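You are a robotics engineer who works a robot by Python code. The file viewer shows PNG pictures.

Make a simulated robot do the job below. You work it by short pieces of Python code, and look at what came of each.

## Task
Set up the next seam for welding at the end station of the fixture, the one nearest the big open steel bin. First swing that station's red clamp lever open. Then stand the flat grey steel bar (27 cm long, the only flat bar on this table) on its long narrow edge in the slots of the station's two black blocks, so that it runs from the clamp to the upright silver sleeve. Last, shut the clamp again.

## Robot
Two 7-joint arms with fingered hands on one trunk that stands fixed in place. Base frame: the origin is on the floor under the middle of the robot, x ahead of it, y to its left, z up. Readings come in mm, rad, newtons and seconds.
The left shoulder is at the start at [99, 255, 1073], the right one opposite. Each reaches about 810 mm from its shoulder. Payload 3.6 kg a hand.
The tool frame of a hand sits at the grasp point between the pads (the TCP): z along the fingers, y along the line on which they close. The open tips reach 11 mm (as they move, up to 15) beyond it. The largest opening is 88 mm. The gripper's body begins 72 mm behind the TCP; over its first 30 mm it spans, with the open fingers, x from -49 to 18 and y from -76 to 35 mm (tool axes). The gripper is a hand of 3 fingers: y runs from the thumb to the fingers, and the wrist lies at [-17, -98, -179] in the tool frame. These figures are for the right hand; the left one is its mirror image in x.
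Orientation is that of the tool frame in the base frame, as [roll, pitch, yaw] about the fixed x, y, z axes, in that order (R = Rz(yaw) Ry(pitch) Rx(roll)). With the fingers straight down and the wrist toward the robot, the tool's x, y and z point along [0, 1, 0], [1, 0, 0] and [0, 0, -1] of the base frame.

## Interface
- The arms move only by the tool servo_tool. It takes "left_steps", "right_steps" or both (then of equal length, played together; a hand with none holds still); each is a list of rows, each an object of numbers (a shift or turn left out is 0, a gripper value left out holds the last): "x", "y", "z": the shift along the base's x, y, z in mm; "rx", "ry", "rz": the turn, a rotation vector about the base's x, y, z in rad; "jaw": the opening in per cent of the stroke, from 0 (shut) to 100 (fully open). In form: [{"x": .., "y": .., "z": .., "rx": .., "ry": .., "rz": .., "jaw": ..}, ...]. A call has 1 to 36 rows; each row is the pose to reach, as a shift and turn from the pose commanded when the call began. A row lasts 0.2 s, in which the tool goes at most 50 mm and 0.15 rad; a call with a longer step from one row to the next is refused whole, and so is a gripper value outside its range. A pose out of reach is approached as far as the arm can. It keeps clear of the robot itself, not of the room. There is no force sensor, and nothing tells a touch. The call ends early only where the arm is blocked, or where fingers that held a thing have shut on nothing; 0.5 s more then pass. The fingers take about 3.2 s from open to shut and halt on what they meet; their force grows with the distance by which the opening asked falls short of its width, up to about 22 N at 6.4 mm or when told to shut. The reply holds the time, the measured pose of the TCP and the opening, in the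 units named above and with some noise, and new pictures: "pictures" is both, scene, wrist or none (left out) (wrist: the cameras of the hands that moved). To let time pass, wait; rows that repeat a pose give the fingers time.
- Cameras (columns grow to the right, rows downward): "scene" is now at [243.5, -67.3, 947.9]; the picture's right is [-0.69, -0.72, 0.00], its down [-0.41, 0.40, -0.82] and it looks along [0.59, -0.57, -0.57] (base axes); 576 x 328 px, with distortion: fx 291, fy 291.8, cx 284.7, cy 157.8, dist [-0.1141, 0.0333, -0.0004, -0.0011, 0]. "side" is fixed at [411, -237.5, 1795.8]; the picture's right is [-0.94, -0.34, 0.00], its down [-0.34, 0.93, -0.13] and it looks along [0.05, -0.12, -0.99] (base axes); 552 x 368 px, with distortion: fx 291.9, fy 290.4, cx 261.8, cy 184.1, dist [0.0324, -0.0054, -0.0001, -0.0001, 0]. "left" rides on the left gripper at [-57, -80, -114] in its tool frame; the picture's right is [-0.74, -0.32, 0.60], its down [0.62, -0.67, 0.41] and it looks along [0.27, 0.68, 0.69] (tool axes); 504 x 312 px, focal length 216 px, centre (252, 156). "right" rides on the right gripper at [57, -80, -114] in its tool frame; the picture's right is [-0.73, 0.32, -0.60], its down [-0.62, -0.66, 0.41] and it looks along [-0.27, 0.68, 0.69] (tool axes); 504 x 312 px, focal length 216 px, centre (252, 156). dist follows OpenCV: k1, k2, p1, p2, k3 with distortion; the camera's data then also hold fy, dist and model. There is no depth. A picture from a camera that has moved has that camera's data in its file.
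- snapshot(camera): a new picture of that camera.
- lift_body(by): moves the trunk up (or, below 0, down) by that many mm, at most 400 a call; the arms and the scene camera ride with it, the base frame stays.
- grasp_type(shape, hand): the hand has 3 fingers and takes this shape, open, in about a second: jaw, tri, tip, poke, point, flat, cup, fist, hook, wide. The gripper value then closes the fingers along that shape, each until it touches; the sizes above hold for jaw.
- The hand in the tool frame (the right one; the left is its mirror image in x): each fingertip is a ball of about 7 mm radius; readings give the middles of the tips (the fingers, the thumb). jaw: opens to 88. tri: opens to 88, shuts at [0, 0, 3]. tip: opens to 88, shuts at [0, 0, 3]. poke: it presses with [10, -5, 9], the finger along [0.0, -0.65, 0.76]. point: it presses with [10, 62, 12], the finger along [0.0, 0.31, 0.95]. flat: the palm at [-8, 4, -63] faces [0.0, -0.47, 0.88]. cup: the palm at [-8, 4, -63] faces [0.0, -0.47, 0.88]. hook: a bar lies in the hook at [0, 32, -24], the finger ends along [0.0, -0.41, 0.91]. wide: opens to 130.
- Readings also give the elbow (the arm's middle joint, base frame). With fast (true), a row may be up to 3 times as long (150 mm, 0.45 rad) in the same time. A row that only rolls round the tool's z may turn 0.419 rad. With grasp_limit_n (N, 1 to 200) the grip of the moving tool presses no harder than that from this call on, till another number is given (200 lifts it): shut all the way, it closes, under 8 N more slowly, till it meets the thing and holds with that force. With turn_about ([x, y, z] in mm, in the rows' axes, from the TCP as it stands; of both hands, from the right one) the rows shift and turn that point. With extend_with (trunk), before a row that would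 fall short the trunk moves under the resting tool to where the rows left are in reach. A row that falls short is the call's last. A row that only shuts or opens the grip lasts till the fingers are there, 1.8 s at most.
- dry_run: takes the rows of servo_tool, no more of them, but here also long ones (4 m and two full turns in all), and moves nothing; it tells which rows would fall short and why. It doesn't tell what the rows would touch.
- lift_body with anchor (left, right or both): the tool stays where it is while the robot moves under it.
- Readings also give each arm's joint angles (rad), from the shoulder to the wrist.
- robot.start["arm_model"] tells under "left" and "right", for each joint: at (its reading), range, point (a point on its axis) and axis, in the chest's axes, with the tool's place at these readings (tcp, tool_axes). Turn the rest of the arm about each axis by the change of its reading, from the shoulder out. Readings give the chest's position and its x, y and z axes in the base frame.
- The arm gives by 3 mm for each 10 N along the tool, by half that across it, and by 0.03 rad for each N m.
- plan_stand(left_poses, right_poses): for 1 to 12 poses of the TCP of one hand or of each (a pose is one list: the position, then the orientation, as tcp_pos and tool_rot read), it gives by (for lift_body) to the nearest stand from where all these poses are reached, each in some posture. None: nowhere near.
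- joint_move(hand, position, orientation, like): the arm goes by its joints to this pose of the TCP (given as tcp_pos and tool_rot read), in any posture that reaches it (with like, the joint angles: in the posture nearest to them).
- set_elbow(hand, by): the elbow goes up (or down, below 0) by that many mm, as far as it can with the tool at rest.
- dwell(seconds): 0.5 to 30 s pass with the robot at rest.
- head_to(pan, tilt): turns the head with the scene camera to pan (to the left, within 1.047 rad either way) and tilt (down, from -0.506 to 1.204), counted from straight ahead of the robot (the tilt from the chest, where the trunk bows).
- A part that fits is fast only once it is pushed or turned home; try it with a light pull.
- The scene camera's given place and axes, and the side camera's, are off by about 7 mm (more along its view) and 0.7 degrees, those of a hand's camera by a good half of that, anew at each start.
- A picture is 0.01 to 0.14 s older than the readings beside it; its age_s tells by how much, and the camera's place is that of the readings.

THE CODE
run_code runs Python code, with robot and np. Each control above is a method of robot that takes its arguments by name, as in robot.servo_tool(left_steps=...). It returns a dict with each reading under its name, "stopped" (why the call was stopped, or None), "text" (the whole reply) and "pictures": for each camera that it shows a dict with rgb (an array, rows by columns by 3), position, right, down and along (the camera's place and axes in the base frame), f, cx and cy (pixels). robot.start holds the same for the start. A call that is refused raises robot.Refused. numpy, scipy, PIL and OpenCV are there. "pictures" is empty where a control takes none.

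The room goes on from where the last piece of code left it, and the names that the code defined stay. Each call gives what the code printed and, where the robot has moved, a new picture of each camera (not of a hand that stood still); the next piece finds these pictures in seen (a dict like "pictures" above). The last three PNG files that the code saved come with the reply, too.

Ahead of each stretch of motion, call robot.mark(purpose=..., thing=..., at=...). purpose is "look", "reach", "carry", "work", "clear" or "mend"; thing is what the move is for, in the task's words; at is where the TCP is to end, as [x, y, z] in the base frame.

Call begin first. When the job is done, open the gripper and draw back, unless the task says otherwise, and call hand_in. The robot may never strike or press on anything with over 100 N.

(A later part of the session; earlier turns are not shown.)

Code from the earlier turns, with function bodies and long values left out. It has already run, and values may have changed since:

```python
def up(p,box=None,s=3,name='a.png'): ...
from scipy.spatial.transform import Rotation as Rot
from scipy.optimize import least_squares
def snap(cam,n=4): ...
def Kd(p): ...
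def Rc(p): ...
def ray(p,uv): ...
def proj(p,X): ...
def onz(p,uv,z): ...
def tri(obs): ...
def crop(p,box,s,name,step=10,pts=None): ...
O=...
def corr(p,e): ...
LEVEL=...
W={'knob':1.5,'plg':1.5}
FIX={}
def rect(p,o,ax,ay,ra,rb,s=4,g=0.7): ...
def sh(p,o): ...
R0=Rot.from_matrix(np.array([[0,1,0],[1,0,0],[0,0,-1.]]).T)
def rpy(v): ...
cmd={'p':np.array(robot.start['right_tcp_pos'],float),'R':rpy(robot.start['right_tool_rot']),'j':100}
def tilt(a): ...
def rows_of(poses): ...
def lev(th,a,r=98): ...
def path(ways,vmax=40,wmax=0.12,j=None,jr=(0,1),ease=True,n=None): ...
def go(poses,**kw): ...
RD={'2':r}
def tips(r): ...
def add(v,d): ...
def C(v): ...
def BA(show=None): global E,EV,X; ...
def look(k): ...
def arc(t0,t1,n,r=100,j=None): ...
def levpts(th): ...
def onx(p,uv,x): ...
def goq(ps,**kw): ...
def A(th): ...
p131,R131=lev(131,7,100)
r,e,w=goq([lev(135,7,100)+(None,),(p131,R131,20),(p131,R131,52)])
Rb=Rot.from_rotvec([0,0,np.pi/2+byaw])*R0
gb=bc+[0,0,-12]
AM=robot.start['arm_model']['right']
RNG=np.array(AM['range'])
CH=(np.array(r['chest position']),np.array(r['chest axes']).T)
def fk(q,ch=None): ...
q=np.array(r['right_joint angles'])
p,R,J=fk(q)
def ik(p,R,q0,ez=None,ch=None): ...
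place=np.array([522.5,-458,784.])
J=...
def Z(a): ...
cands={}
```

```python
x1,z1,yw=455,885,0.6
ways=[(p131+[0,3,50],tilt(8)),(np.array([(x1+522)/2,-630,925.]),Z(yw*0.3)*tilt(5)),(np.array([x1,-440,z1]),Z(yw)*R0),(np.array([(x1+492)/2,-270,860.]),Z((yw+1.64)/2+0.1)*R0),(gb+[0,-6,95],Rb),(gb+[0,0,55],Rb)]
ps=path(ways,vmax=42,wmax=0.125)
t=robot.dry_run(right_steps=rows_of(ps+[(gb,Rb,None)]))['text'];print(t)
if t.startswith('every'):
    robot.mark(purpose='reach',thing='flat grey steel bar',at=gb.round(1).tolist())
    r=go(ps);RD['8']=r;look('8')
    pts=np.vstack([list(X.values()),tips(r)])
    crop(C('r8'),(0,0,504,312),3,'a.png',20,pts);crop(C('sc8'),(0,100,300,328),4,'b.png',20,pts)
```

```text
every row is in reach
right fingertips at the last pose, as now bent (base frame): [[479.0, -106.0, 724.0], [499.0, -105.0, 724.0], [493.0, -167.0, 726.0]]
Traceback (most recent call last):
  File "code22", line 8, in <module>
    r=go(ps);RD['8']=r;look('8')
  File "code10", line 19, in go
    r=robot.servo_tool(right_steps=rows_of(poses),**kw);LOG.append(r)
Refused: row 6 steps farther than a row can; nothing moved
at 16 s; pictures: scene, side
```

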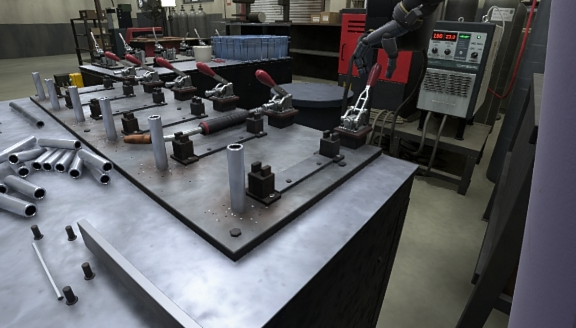

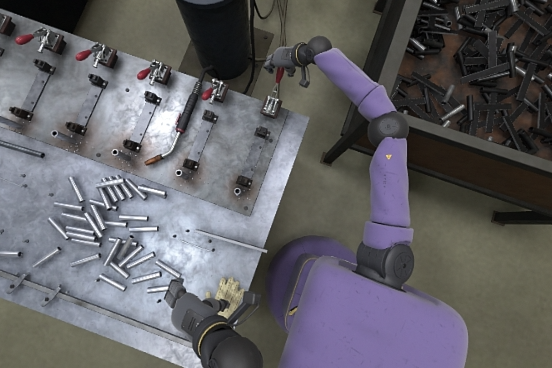

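```python
def steps(ps):
    q=[(cmd['p'],cmd['R'])]+[p[:2] for p in ps]
    return max(np.linalg.norm(q[i+1][0]-q[i][0]) for i in range(len(ps))),max((q[i+1][1]*q[i][1].inv()).magnitude() for i in range(len(ps)))
def okpath(ways,**kw):
    ps=path(ways,**kw);kw.pop('n',None)
    while (steps(ps)[0]>48.5 or steps(ps)[1]>0.145) and len(ps)<36: ps=path(ways,n=len(ps)+1,**kw)
    print(len(ps),steps(ps));return ps
ps=okpath(ways,vmax=42,wmax=0.125)
t=robot.dry_run(right_steps=rows_of(ps+[(gb,Rb,None)]))['text'];print(t)
if t.startswith('every'):
    robot.mark(purpose='reach',thing='flat grey steel bar',at=gb.round(1).tolist())
    r=go(ps);RD['8']=r;look('8')
    pts=np.vstack([list(X.values()),tips(r)])
    crop(C('r8'),(0,0,504,312),3,'a.png',20,pts);crop(C('sc8'),(0,100,300,328),4,'b.png',20,pts)
```

```text
26 (np.float64(44.79127290769515), 0.14336515001206104)
every row is in reach
right fingertips at the last pose, as now bent (base frame): [[479.0, -106.0, 724.0], [499.0, -105.0, 724.0], [493.0, -167.0, 726.0]]
clock: 22.3
left_tcp_pos: [472.2, -61.2, 1184.7]
left_tool_rot: [-3.141, 0.001, 1.57]
left_gripper_width: 87.8
left_shape: jaw
left_fingertips: [[-9.9, 50.9, 3.1], [10.3, 50.9, 3.8], [0.4, -51.2, 0.5]]
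left_joint angles: [2.229, -0.07, -1.08, 1.391, 1.262, -2.018, 1.34]
left_elbow: [373.5, 207.8, 1222.5]
right_tcp_pos: [490.4, -136.6, 783.1]
right_tool_rot: [3.14, -0.003, -3.074]
right_gripper_width: 45.6
right_shape: jaw
right_fingertips: [[10.3, 31.4, 3.9], [-10.1, 30.3, 4.0], [0.3, -30.8, 1.3]]
right_joint angles: [-1.157, 2.473, 0.925, 1.765, 2.318, -0.592, -1.1]
right_elbow: [353.6, -430.9, 1109.7]
right joints allow a turn about the tool's z of: [0.349, -0.175]
trunk travel left (down, up): [-218.0, 539.0]
chest position: [83.6, -0.6, 1076.0]
chest axes: [[0.978, 0.0002, -0.2085], [0.0, 1.0, 0.0009], [0.2085, -0.0009, 0.978]]
head pan, tilt: [-0.86, 0.421]
stopped None | cmd [ 492.1 -136.5  782.4] err [-1.7 -0.1  0.7] [ 0.001  0.003 -0.001]
at 22 s; pictures: scene, right, side, a.png, b.png
```

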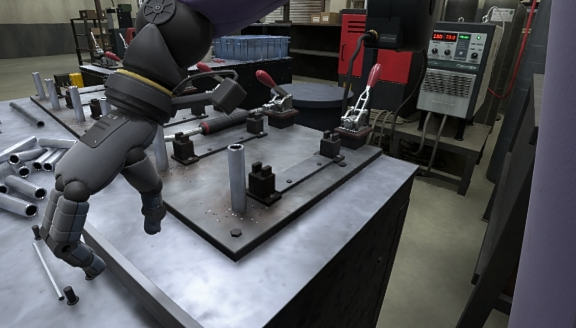

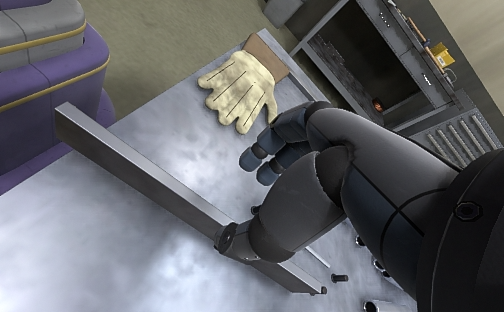

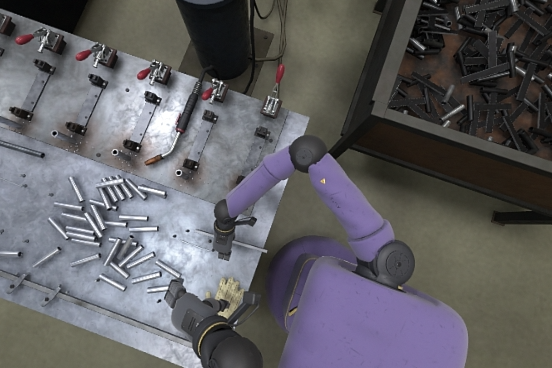

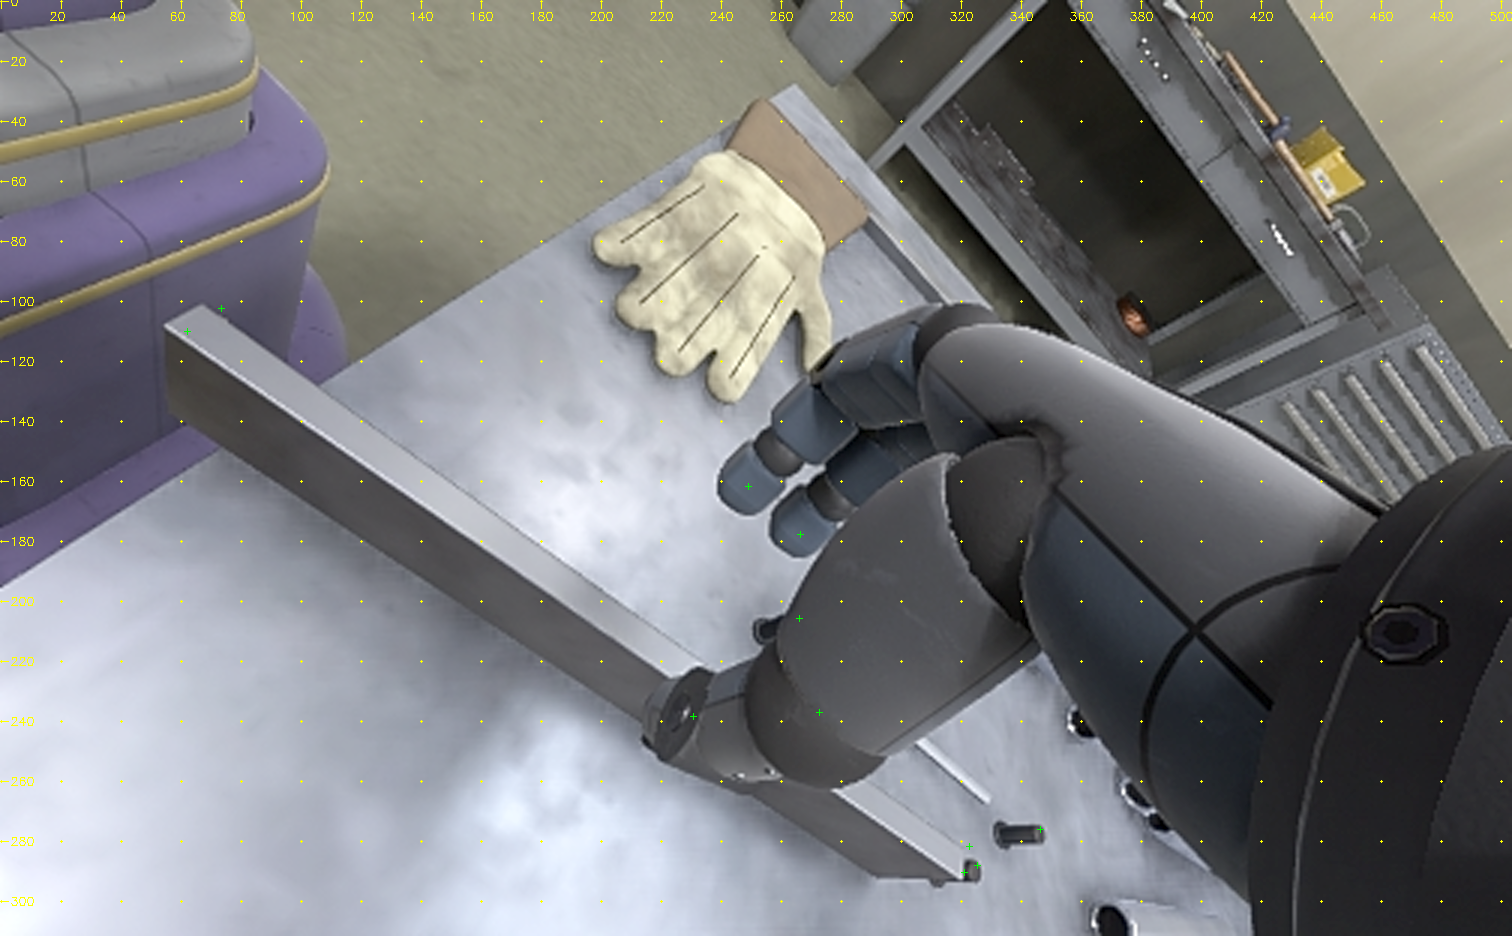

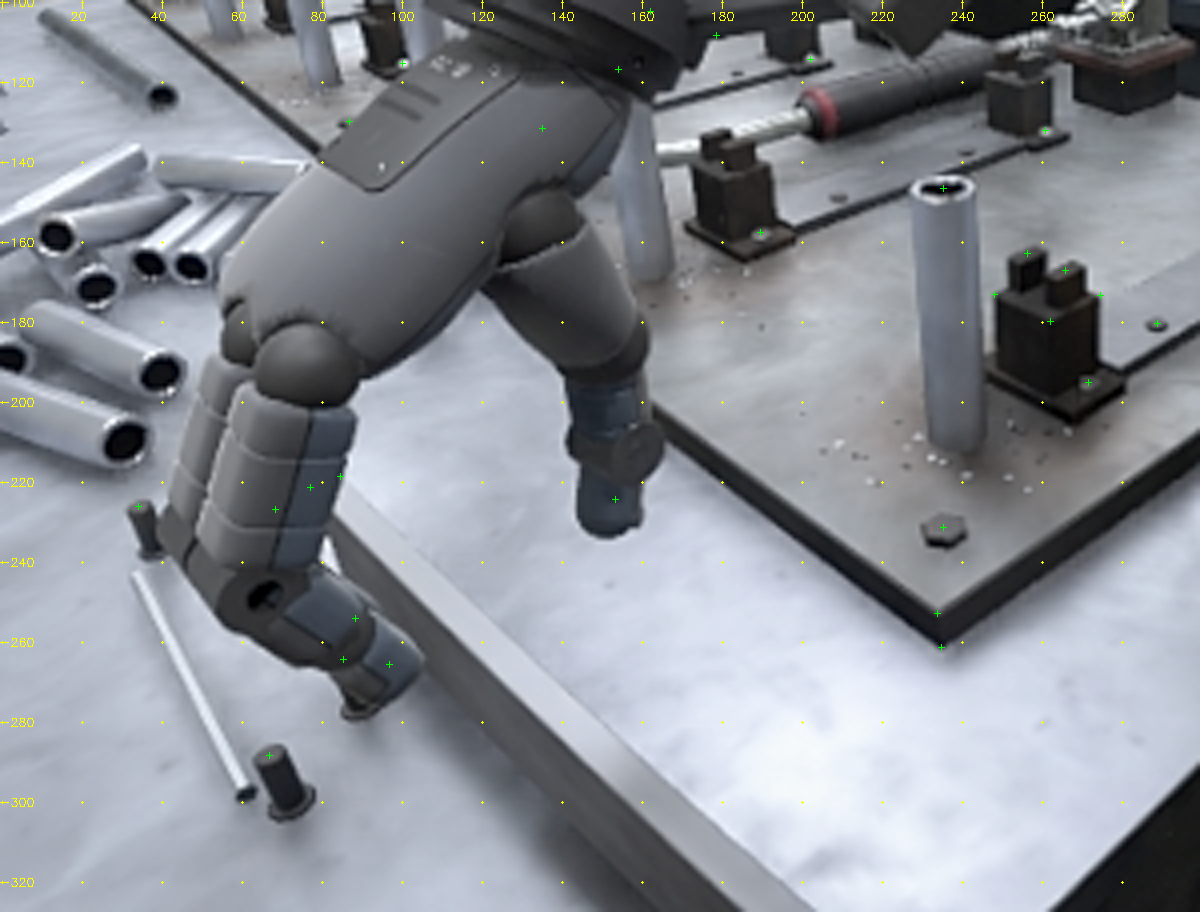

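```python
print(robot.dry_run(right_steps=rows_of([(gb+[0,0,d],Rb,None) for d in(45,35,25,15,5,0,-5)]))['text'])
def pose6(p,R): return list(map(float,p))+list(map(float,R.as_euler('xyz')))
print(robot.plan_stand(right_poses=[pose6(gb,Rb),pose6(place,R0),pose6(p131,R131)])['text'])
crop(C('r8'),(40,90,120,160),12,'a.png',10);crop(C('r8'),(270,250,360,312),12,'b.png',10)
```

```text
right hand would fall short: row 4, 5, 6, 7 (row 4: joint 1, 2 at its end (1 is at the shoulder); short by 6.0 mm and 0.0 rad; another posture of the arm reaches the last pose; with extend_with the robot looks for a place from which the rows are in reach)
right fingertips at the last pose, as now bent (base frame): [[479.0, -106.0, 719.0], [499.0, -105.0, 719.0], [493.0, -167.0, 721.0]]
by: -100.0
at 22 s; pictures: scene, side, a.png, b.png
```

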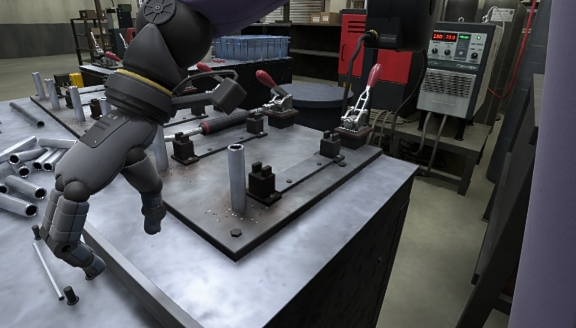

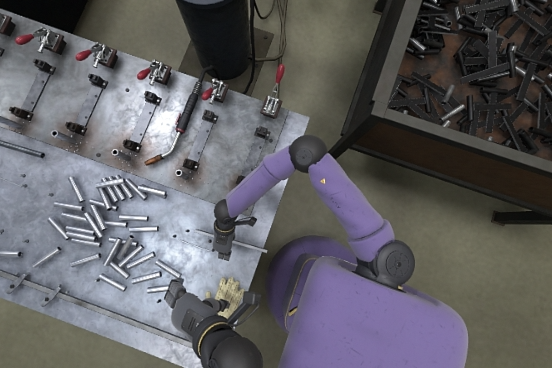

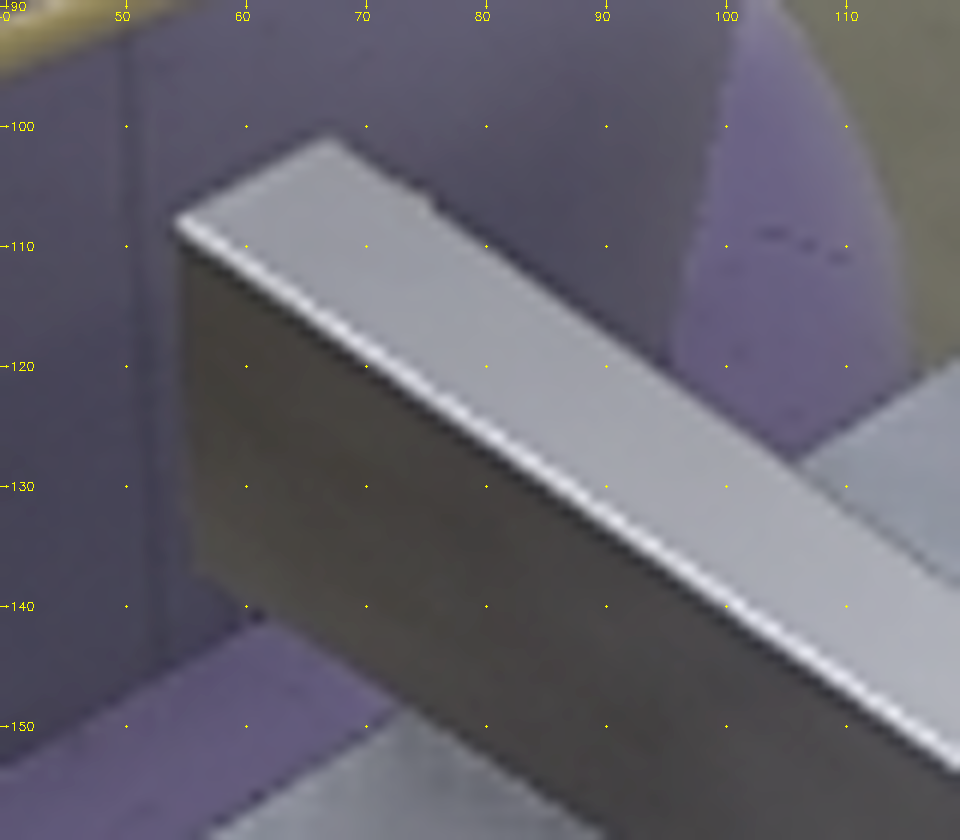

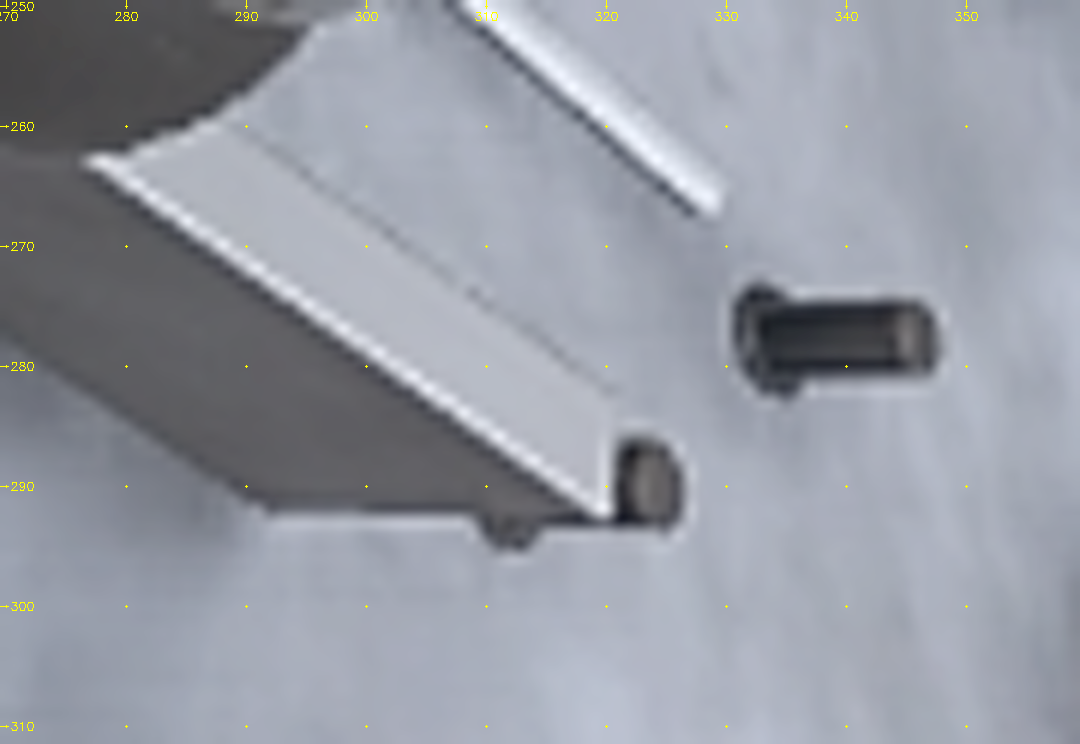

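```python
add('r8',{'bnp':(67.0,100.7),'bnm':(53.8,108.2),'bfm':(320.2,293.0),'bfp':(321.6,282.8),'st1':(345.7,277.7),'st2':(324.3,289.9),'bnmb':(55.6,137.0),'bfmb':(291.5,292.3)})
add('r0',{'bfmb':(98.0,56.6)});add('sc',{'bnmb':(261.3,288.6)})
add('sc8',{'st1':(34.3,226.2),'st4':(67.0,288.6),'hex1':(235.4,231.2),'sl1':(235.0,146.5),'bA1':(271.6,195.2),'s11':(288.8,180.4),'bB2':(260.8,132.3)})
T=tips(RD['8']);O['f3']={'r8':(249.6,161.8),'sc8':(96.8,265.5)};FIX['f3']=(T[0],1.0);W['f3']=1.5
W.update(bnmb=.7,bfmb=.7,bfp=.7,bfm=.6)
LEVEL.append(['bnmb','bfmb','pcb'])
BA(['bnp','bnm','bfm','bfp','st1','st2','bnmb','bfmb','sl1','eA1','eA2','eB1','eB2','Bt1','At1','plg','tip','f3','f1'])
print(np.linalg.norm(X['bfp']-X['bnp']),np.linalg.norm(X['bfm']-X['bnm']),np.linalg.norm(X['bnp']-X['bnm']))
bc=np.mean([X[n] for n in('bfp','bfm','bnp','bnm')],0);bd=X['bfp']+X['bfm']-X['bnp']-X['bnm'];byaw=np.arctan2(bd[1],bd[0]);print(bc,np.degrees(byaw))
```

```text
scene [-1.7 -0.6  1.1] [ 0.62 -0.8   0.74]
side [2.6 0.  1.5] [ 0.19 -0.02 -0.11]
left [1.2 1.4 3.3] [-0.17  0.02 -0.06]
right [ 2.4 -0.2 -4.4] [ 0.02 -0.28  0.09]
sc [ 0.1 -0.   0. ] [0.   0.   0.02]
sd [0. 0. 0.] [ 0. -0. -0.]
l0 [0. 0. 0.] [-0.  0. -0.]
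r0 [ 0.4  0.1 -0. ] [ 0.04 -0.02  0.03]
sc2 [-0.1  0.   0. ] [-0. -0.  0.]
r2 [-0.4 -0.2 -0.3] [-0.04  0.03 -0.03]
sc8 [-0.  0. -0.] [ 0.01 -0.01 -0.01]
r8 [0.1 0.  0.2] [ 0.   -0.01  0.  ]
sl1 [ 522.7 -308.3  815.6] [0.8 0.6 0.9] {'sc': (-0.1, -0.1), 'sd': (0.2, 0.2), 'r0': (0.3, 0.1), 'l0': (-0.1, 0.2), 'sc2': (-0.0, 0.0), 'sc8': (0.1, 0.1)}
st1 [691.7 -83.  719.4] [1.3 0.9 1.1] {'sc': (0.1, -0.2), 'sd': (-0.1, -0.0), 'r0': (-0.1, -0.1), 'l0': (0.1, 0.0), 'r8': (0.1, -0.0), 'sc8': (-0.0, 0.1)}
st2 [ 655.  -116.5  719.5] [1.1 0.8 1.1] {'sc': (0.0, 0.0), 'sd': (-0.1, 0.1), 'r0': (0.0, 0.0), 'l0': (-0.0, -0.0), 'r8': (-0.0, 0.0)}
bfp [ 625.3 -124.5  740.2] [1.2 0.9 1. ] {'sc': (-0.2, -0.4), 'r0': (-0.3, 0.2), 'l0': (-0.2, 0.5), 'r8': (-0.1, 0.2)}
bfm [ 625.3 -133.9  740.1] [1.2 0.8 1. ] {'sc': (0.2, -0.0), 'r0': (0.5, -0.9), 'l0': (0.4, -0.1), 'r8': (-0.0, -0.2)}
bnp [ 356.8 -143.3  740.2] [0.6 0.6 1. ] {'sc': (-0.1, -0.0), 'sd': (0.1, -0.5), 'l0': (-0.3, 0.2), 'r8': (-0.1, 0.0)}
bnm [ 357.7 -152.9  740.2] [0.6 0.6 1. ] {'sc': (0.3, 0.0), 'sd': (-0.1, -0.2), 'l0': (0.1, 0.2), 'r8': (0.3, 0.1)}
eA1 [ 532.4 -356.4  771. ] [0.9 0.8 1. ] {'sc': (0.1, -0.1), 'r0': (-0.0, -0.2), 'l0': (-0.0, 0.0)}
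eA2 [ 512.2 -356.   771. ] [1.1 1.  1.1] {'sc': (0.3, 0.2), 'r0': (0.2, -0.5)}
eB1 [ 532.6 -553.4  771. ] [0.9 1.  1.1] {'sc': (0.1, 0.3), 'r0': (0.2, 0.1), 'r2': (-0.0, -0.1)}
eB2 [ 512.7 -553.3  771. ] [0.8 1.  1.1] {'sc': (-0.1, -0.0), 'r0': (1.1, -0.1), 'r2': (-0.3, -0.0)}
tip [ 521.5 -566.7  863.9] [1.2 1.6 1.2] {'r2': (0.5, 0.3), 'sc': (0.2, 0.5), 'sc2': (-0.2, 0.1), 'r0': (-0.7, -0.5)}
plg [ 523.  -589.9  776.3] [1.1 1.6 1.7] {'r2': (0.0, 0.2), 'sc': (-0.4, -0.1), 'r0': (-0.2, 0.0)}
Bt1 [ 507.6 -540.1  756.6] [0.8 0.9 1. ] {'r2': (0.1, -0.3), 'sc': (0.4, -0.4), 'r0': (-0.4, 0.6)}
At1 [ 507.2 -342.7  756.7] [1.  0.9 1. ] {'sc': (0.1, 0.0), 'r0': (0.0, -0.1)}
f1 [ 557.9 -541.9  898.5] [0.9 0.9 0.8] {'r2': (-0.5, -0.5), 'sc2': (0.1, 0.3)}
bnmb [ 357.8 -152.9  700.9] [0.7 0.7 1.2] {'r8': (-0.2, -0.2), 'sc': (-0.3, -0.2)}
bfmb [ 625.5 -134.2  701. ] [1.5 1.1 1.2] {'r8': (-0.0, 0.1), 'r0': (-0.2, -0.1)}
f3 [ 478.4 -106.8  779.6] [0.8 0.9 0.9] {'r8': (-1.5, -0.2), 'sc8': (-2.0, 0.3)}
269.2181867125353 268.2301067863362 9.661818474496993
[ 491.27038851 -138.62267358  740.17326291] 4.039079112077654
at 22 s; pictures: none, as the robot has not moved
```

```python
gb=bc+[0,0,-12];Rb=Z(np.pi/2+byaw)*R0
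robot.mark(purpose='reach',thing='flat grey steel bar',at=gb.round(1).tolist())
r=robot.lift_body(by=-45);print(r['text'])
cmd['p']=cmd['p']+[0,0,-45]
print(np.array(r['right_tcp_pos'])-cmd['p'])
print(robot.dry_run(right_steps=rows_of([(gb+[0,0,d],Rb,None) for d in(5,0,-5,-15)]))['text'])
```

```text
clock: 24.1
left_tcp_pos: [472.9, -61.9, 1140.3]
left_tool_rot: [-3.141, 0.001, 1.57]
left_gripper_width: 87.8
left_shape: jaw
left_fingertips: [[-9.9, 50.9, 3.1], [10.3, 50.9, 3.8], [0.4, -51.2, 0.5]]
left_joint angles: [2.311, -0.058, -1.098, 1.445, 1.325, -2.021, 1.405]
left_elbow: [385.2, 210.8, 1186.6]
right_tcp_pos: [491.7, -136.9, 736.6]
right_tool_rot: [3.14, -0.003, -3.074]
right_gripper_width: 45.6
right_shape: jaw
right_fingertips: [[10.3, 31.4, 3.9], [-10.1, 30.3, 4.0], [0.3, -30.8, 1.3]]
right_joint angles: [-1.15, 2.414, 0.995, 1.845, 2.161, -0.604, -0.97]
right_elbow: [364.3, -444.1, 1054.1]
trunk travel left (down, up): [-173.0, 584.0]
chest position: [102.3, -0.6, 1032.1]
chest axes: [[0.9665, 0.0002, -0.2568], [0.0, 1.0, 0.0009], [0.2568, -0.0009, 0.9665]]
head pan, tilt: [-0.801, 0.421]
[-0.44529564 -0.38961299 -0.77038397]
every row is in reach
right fingertips at the last pose, as now bent (base frame): [[478.0, -108.0, 709.0], [498.0, -107.0, 709.0], [493.0, -169.0, 711.0]]
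at 24 s; pictures: scene, right, left, side
```

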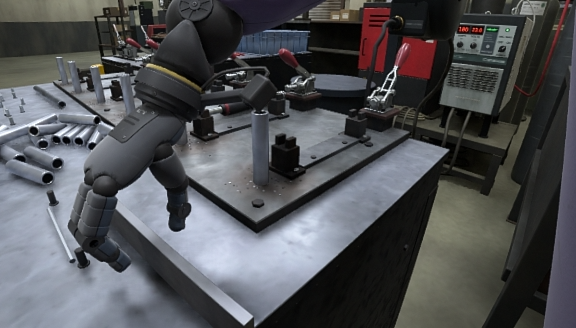

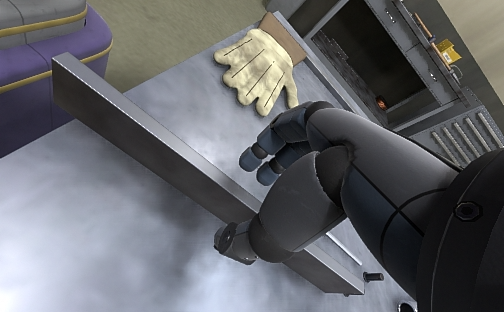

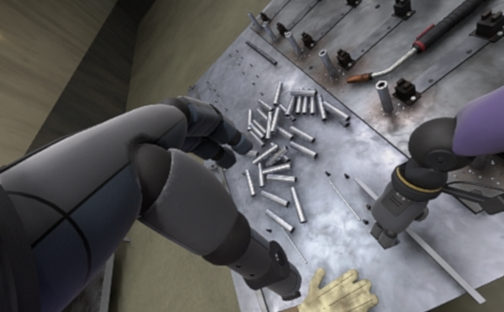

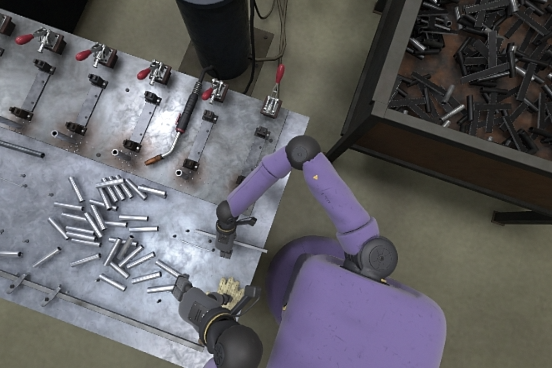

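```python
gb=bc+[0,0,-12.5]
robot.mark(purpose='reach',thing='flat grey steel bar',at=gb.round(1).tolist())
r,e,w=goq([((gb+cmd['p'])/2,Rb,46),(gb,Rb,40),(gb,Rb,0)]);RD['9']=r;look('9')
pts=np.vstack([list(X.values()),tips(r)])
crop(C('r9'),(0,0,504,312),3,'a.png',20,pts);crop(C('sc9'),(0,100,300,328),4,'b.png',20,pts)
```

```text
t 26.3 stopped None tcp [490.1, -139.1, 728.2] err [-1.2 -0.5  0.5] [ 0.001  0.003 -0.001] w 5.9 [[10.4, 9.5, 2.3], [-10.4, 9.6, 3.0], [0.9, -9.7, 1.3]] q [-1.15, 2.423, 0.963, 1.84, 2.178, -0.576, -0.997] elb [365.7, -444.1, 1051.3]
at 26 s; pictures: scene, right, side, a.png, b.png
```

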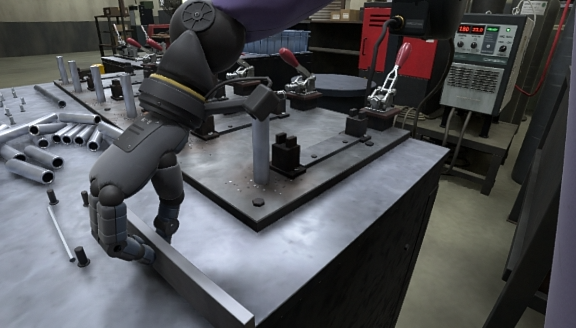

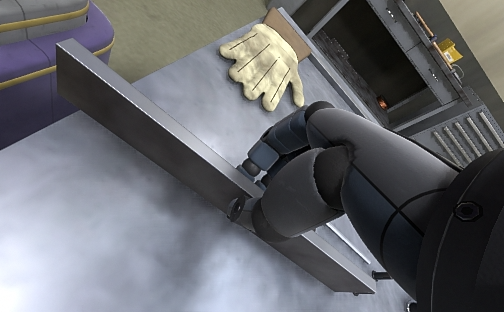

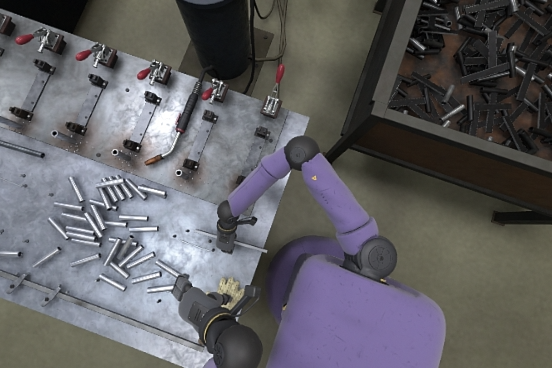

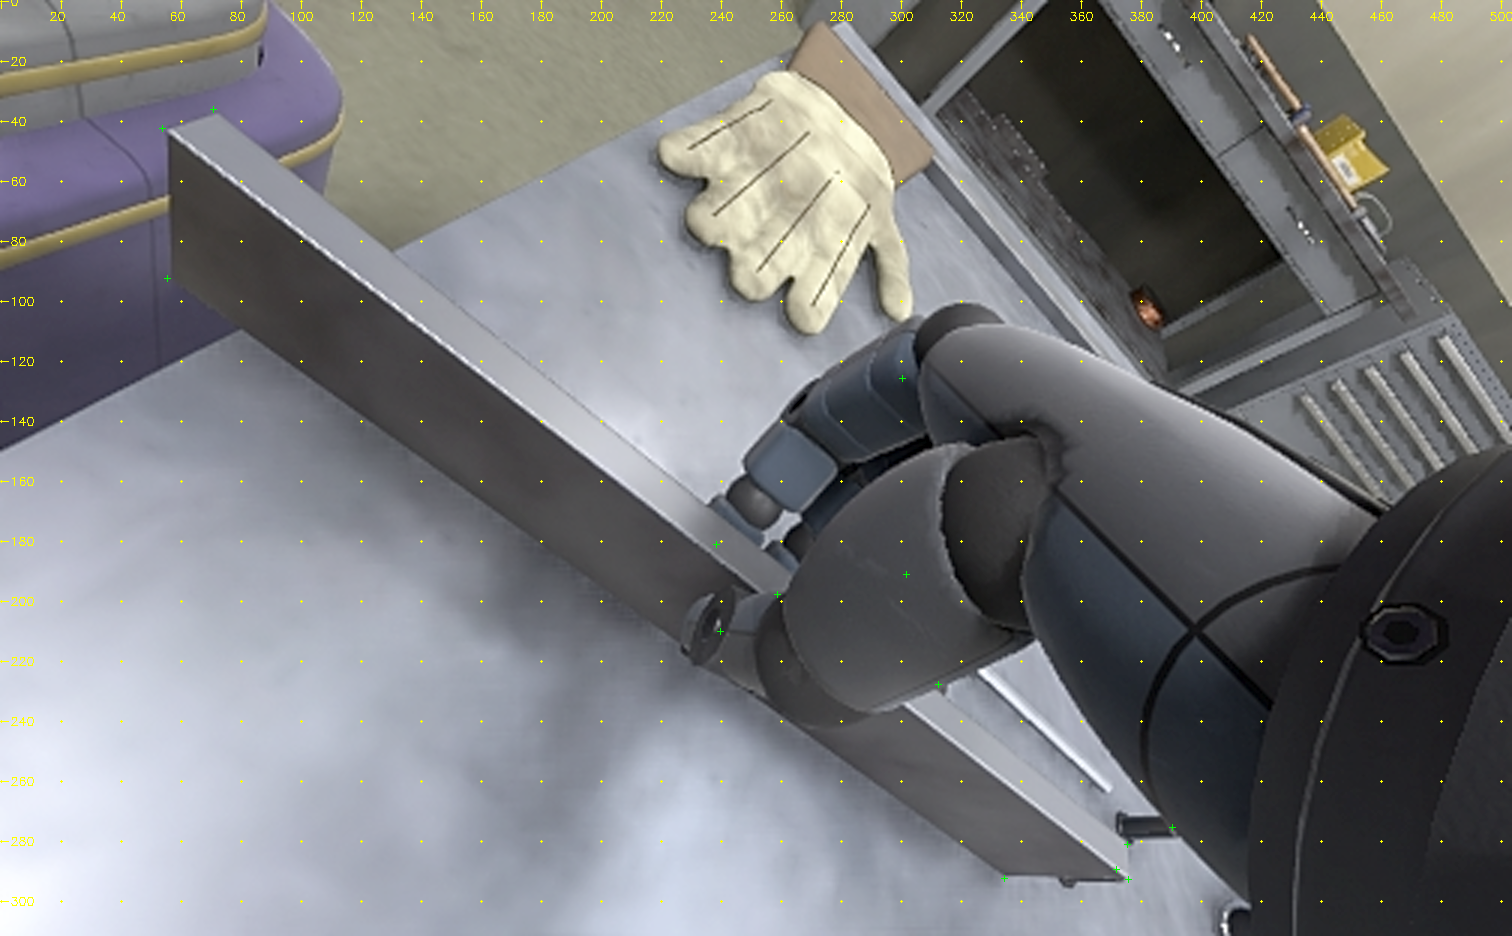

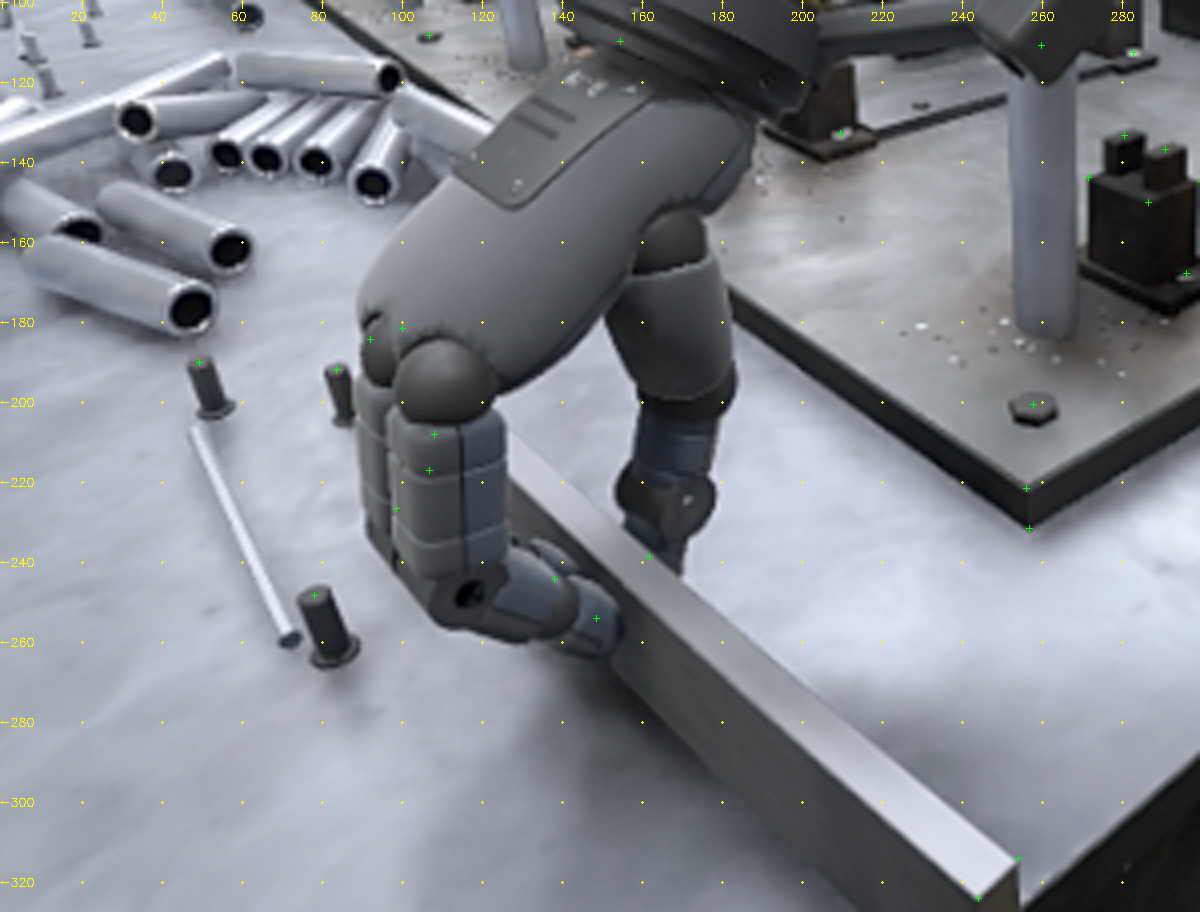

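```python
place=np.array([522.5,-461,784.])
robot.mark(purpose='carry',thing='flat grey steel bar',at=place.round(1).tolist())
r,e,w=goq(path([(gb+[0,-3,55],Rb)],n=6));RD['10']=r;look('10')
crop(C('r10'),(0,0,504,312),3,'a.png',20);crop(C('sc10'),(0,60,300,328),4,'b.png',20)
```

```text
t 27.9 stopped None tcp [490.3, -141.9, 784.3] err [-1.  -0.3  1.6] [ 0.001  0.004 -0.003] w 4.6 [[10.4, 9.5, 2.3], [-10.4, 9.6, 3.0], [0.9, -9.7, 1.3]] q [-1.028, 2.375, 0.998, 1.897, 2.217, -0.674, -0.942] elb [354.6, -453.5, 1080.1]
at 28 s; pictures: scene, right, side, a.png, b.png
```

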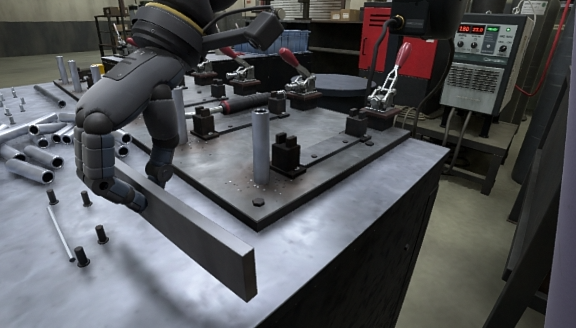

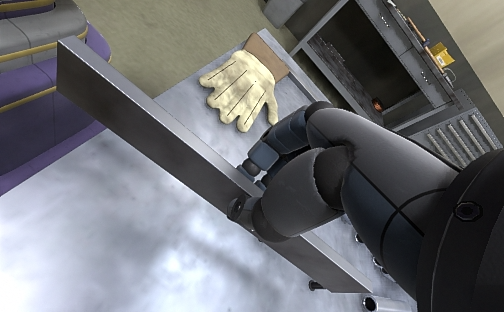

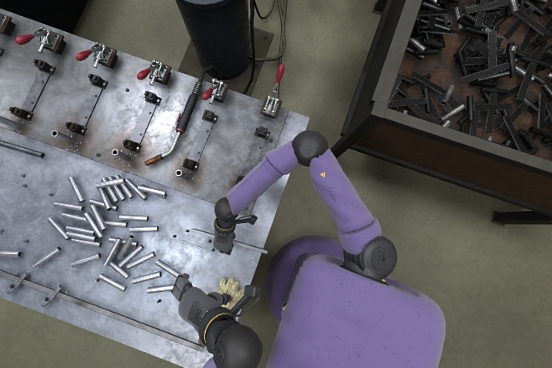

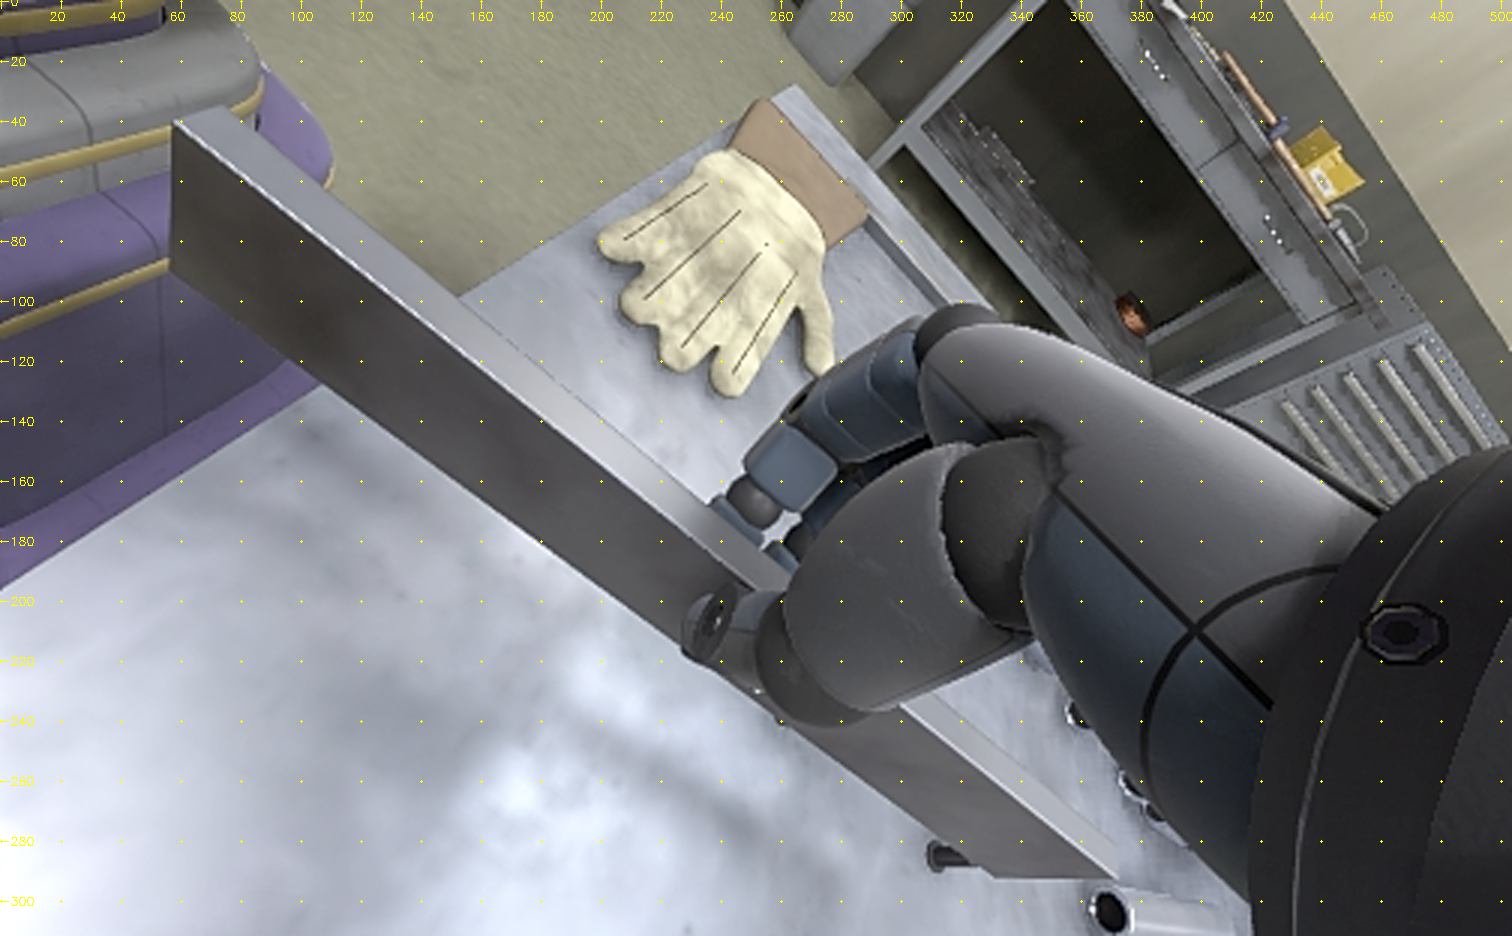

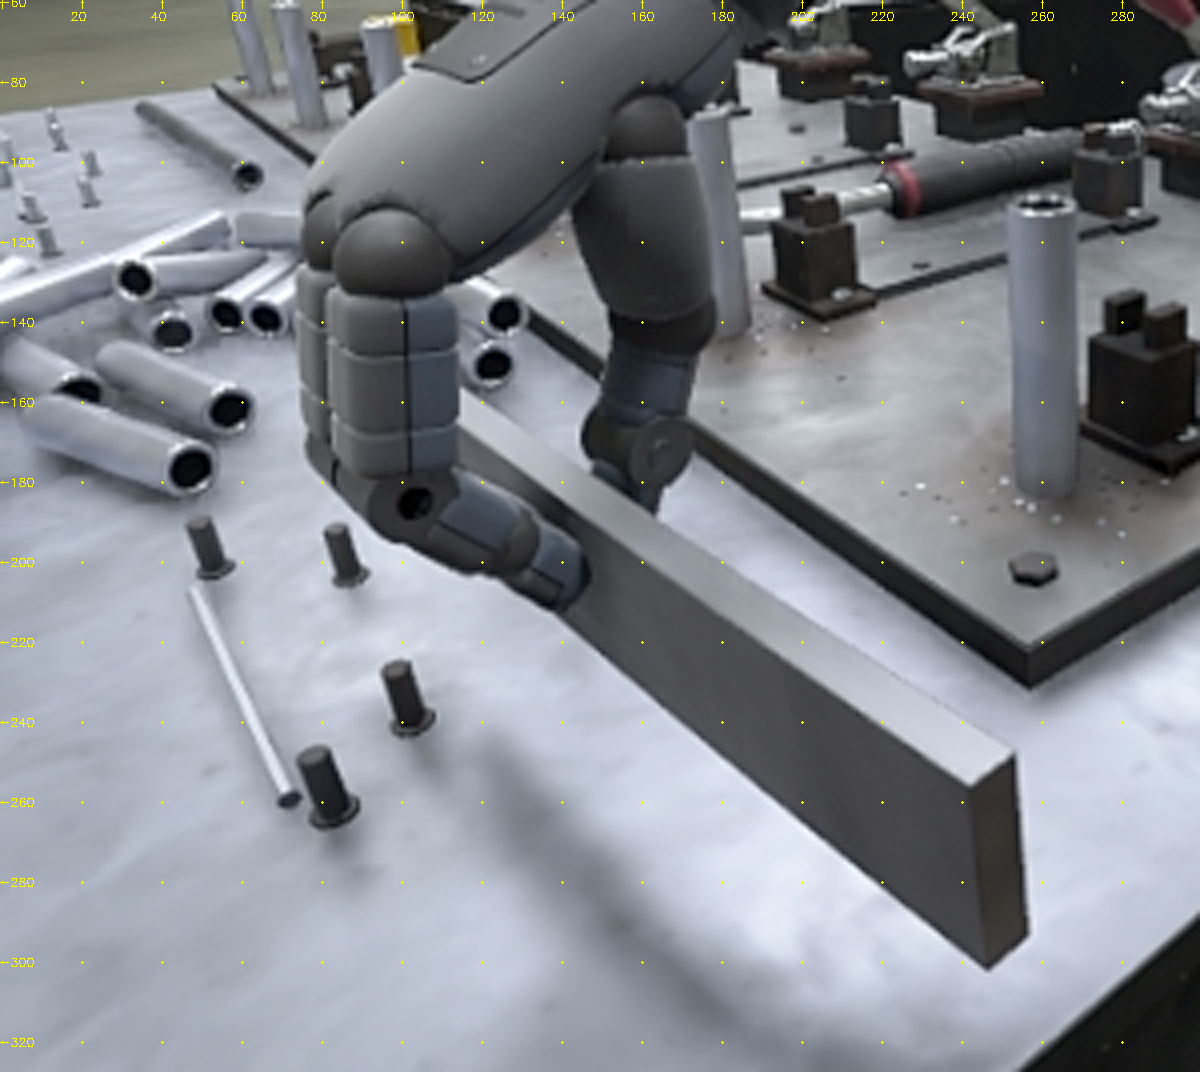

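```python
hov=np.array([522.5,-467,812.])
ways=[(np.array([494,-185,858.]),Z(1.50)*R0),(np.array([508,-320,882.]),Z(0.72)*R0),(np.array([521,-455,872.]),Z(0.04)*R0),(np.array([522.5,-467,845.]),R0),(hov,R0)]
ps=okpath(ways,vmax=30,wmax=0.10)
bar=np.array([[a,b,c] for a in np.linspace(-136,134,55) for b in(-5,5) for c in(27,7,-12)])
def clr(p,R):
    Q=p+R.apply(bar);o=[]
    for s in(X['sl1'],X['sl2']):
        d=np.maximum(np.linalg.norm(Q[:,:2]-s[:2],axis=1)-11,0);o.append(np.hypot(d,np.maximum(Q[:,2]-s[2],0)).min())
    return min(o)
print([round(clr(p,R)) for p,R,_ in ps])
t=robot.dry_run(right_steps=rows_of(ps+[(place,R0,None)]))['text'];print(t)
if t.startswith('every') and min(clr(p,R) for p,R,_ in ps)>11:
    robot.mark(purpose='carry',thing='flat grey steel bar',at=place.round(1).tolist())
    r,e,w=goq(ps);RD['11']=r;look('11')
    pts=np.vstack([list(X.values()),tips(r)])
    crop(C('r11'),(0,0,504,312),3,'a.png',20,pts);crop(C('sc11'),(230,30,430,200),6,'b.png',10,pts);crop(C('sd11'),(210,80,320,215),8,'c.png',10,pts)
```

```text
26 (np.float64(22.932407284071743), 0.1115033698808662)
[151, 147, 141, 131, 119, 104, 87, 70, 55, 43, 37, 38, 39, 40, 41, 43, 43, 40, 36, 32, 30, 17, 14, 14, 14, 14]
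every row is in reach
right fingertips at the last pose, as now bent (base frame): [[531.0, -451.0, 781.0], [531.0, -471.0, 781.0], [512.0, -460.0, 782.0]]
t 34.1 stopped None tcp [521.1, -466.8, 812.3] err [-1.4  0.2  0.3] [ 0.    -0.003  0.004] w 4.7 [[10.4, 9.5, 2.3], [-10.4, 9.6, 3.0], [0.9, -9.7, 1.3]] q [-0.356, 1.555, 0.518, 1.976, 1.215, -0.899, 0.511] elb [139.8, -564.2, 1021.5]
at 34 s; pictures: scene, right, side, a.png, b.png, c.png
```

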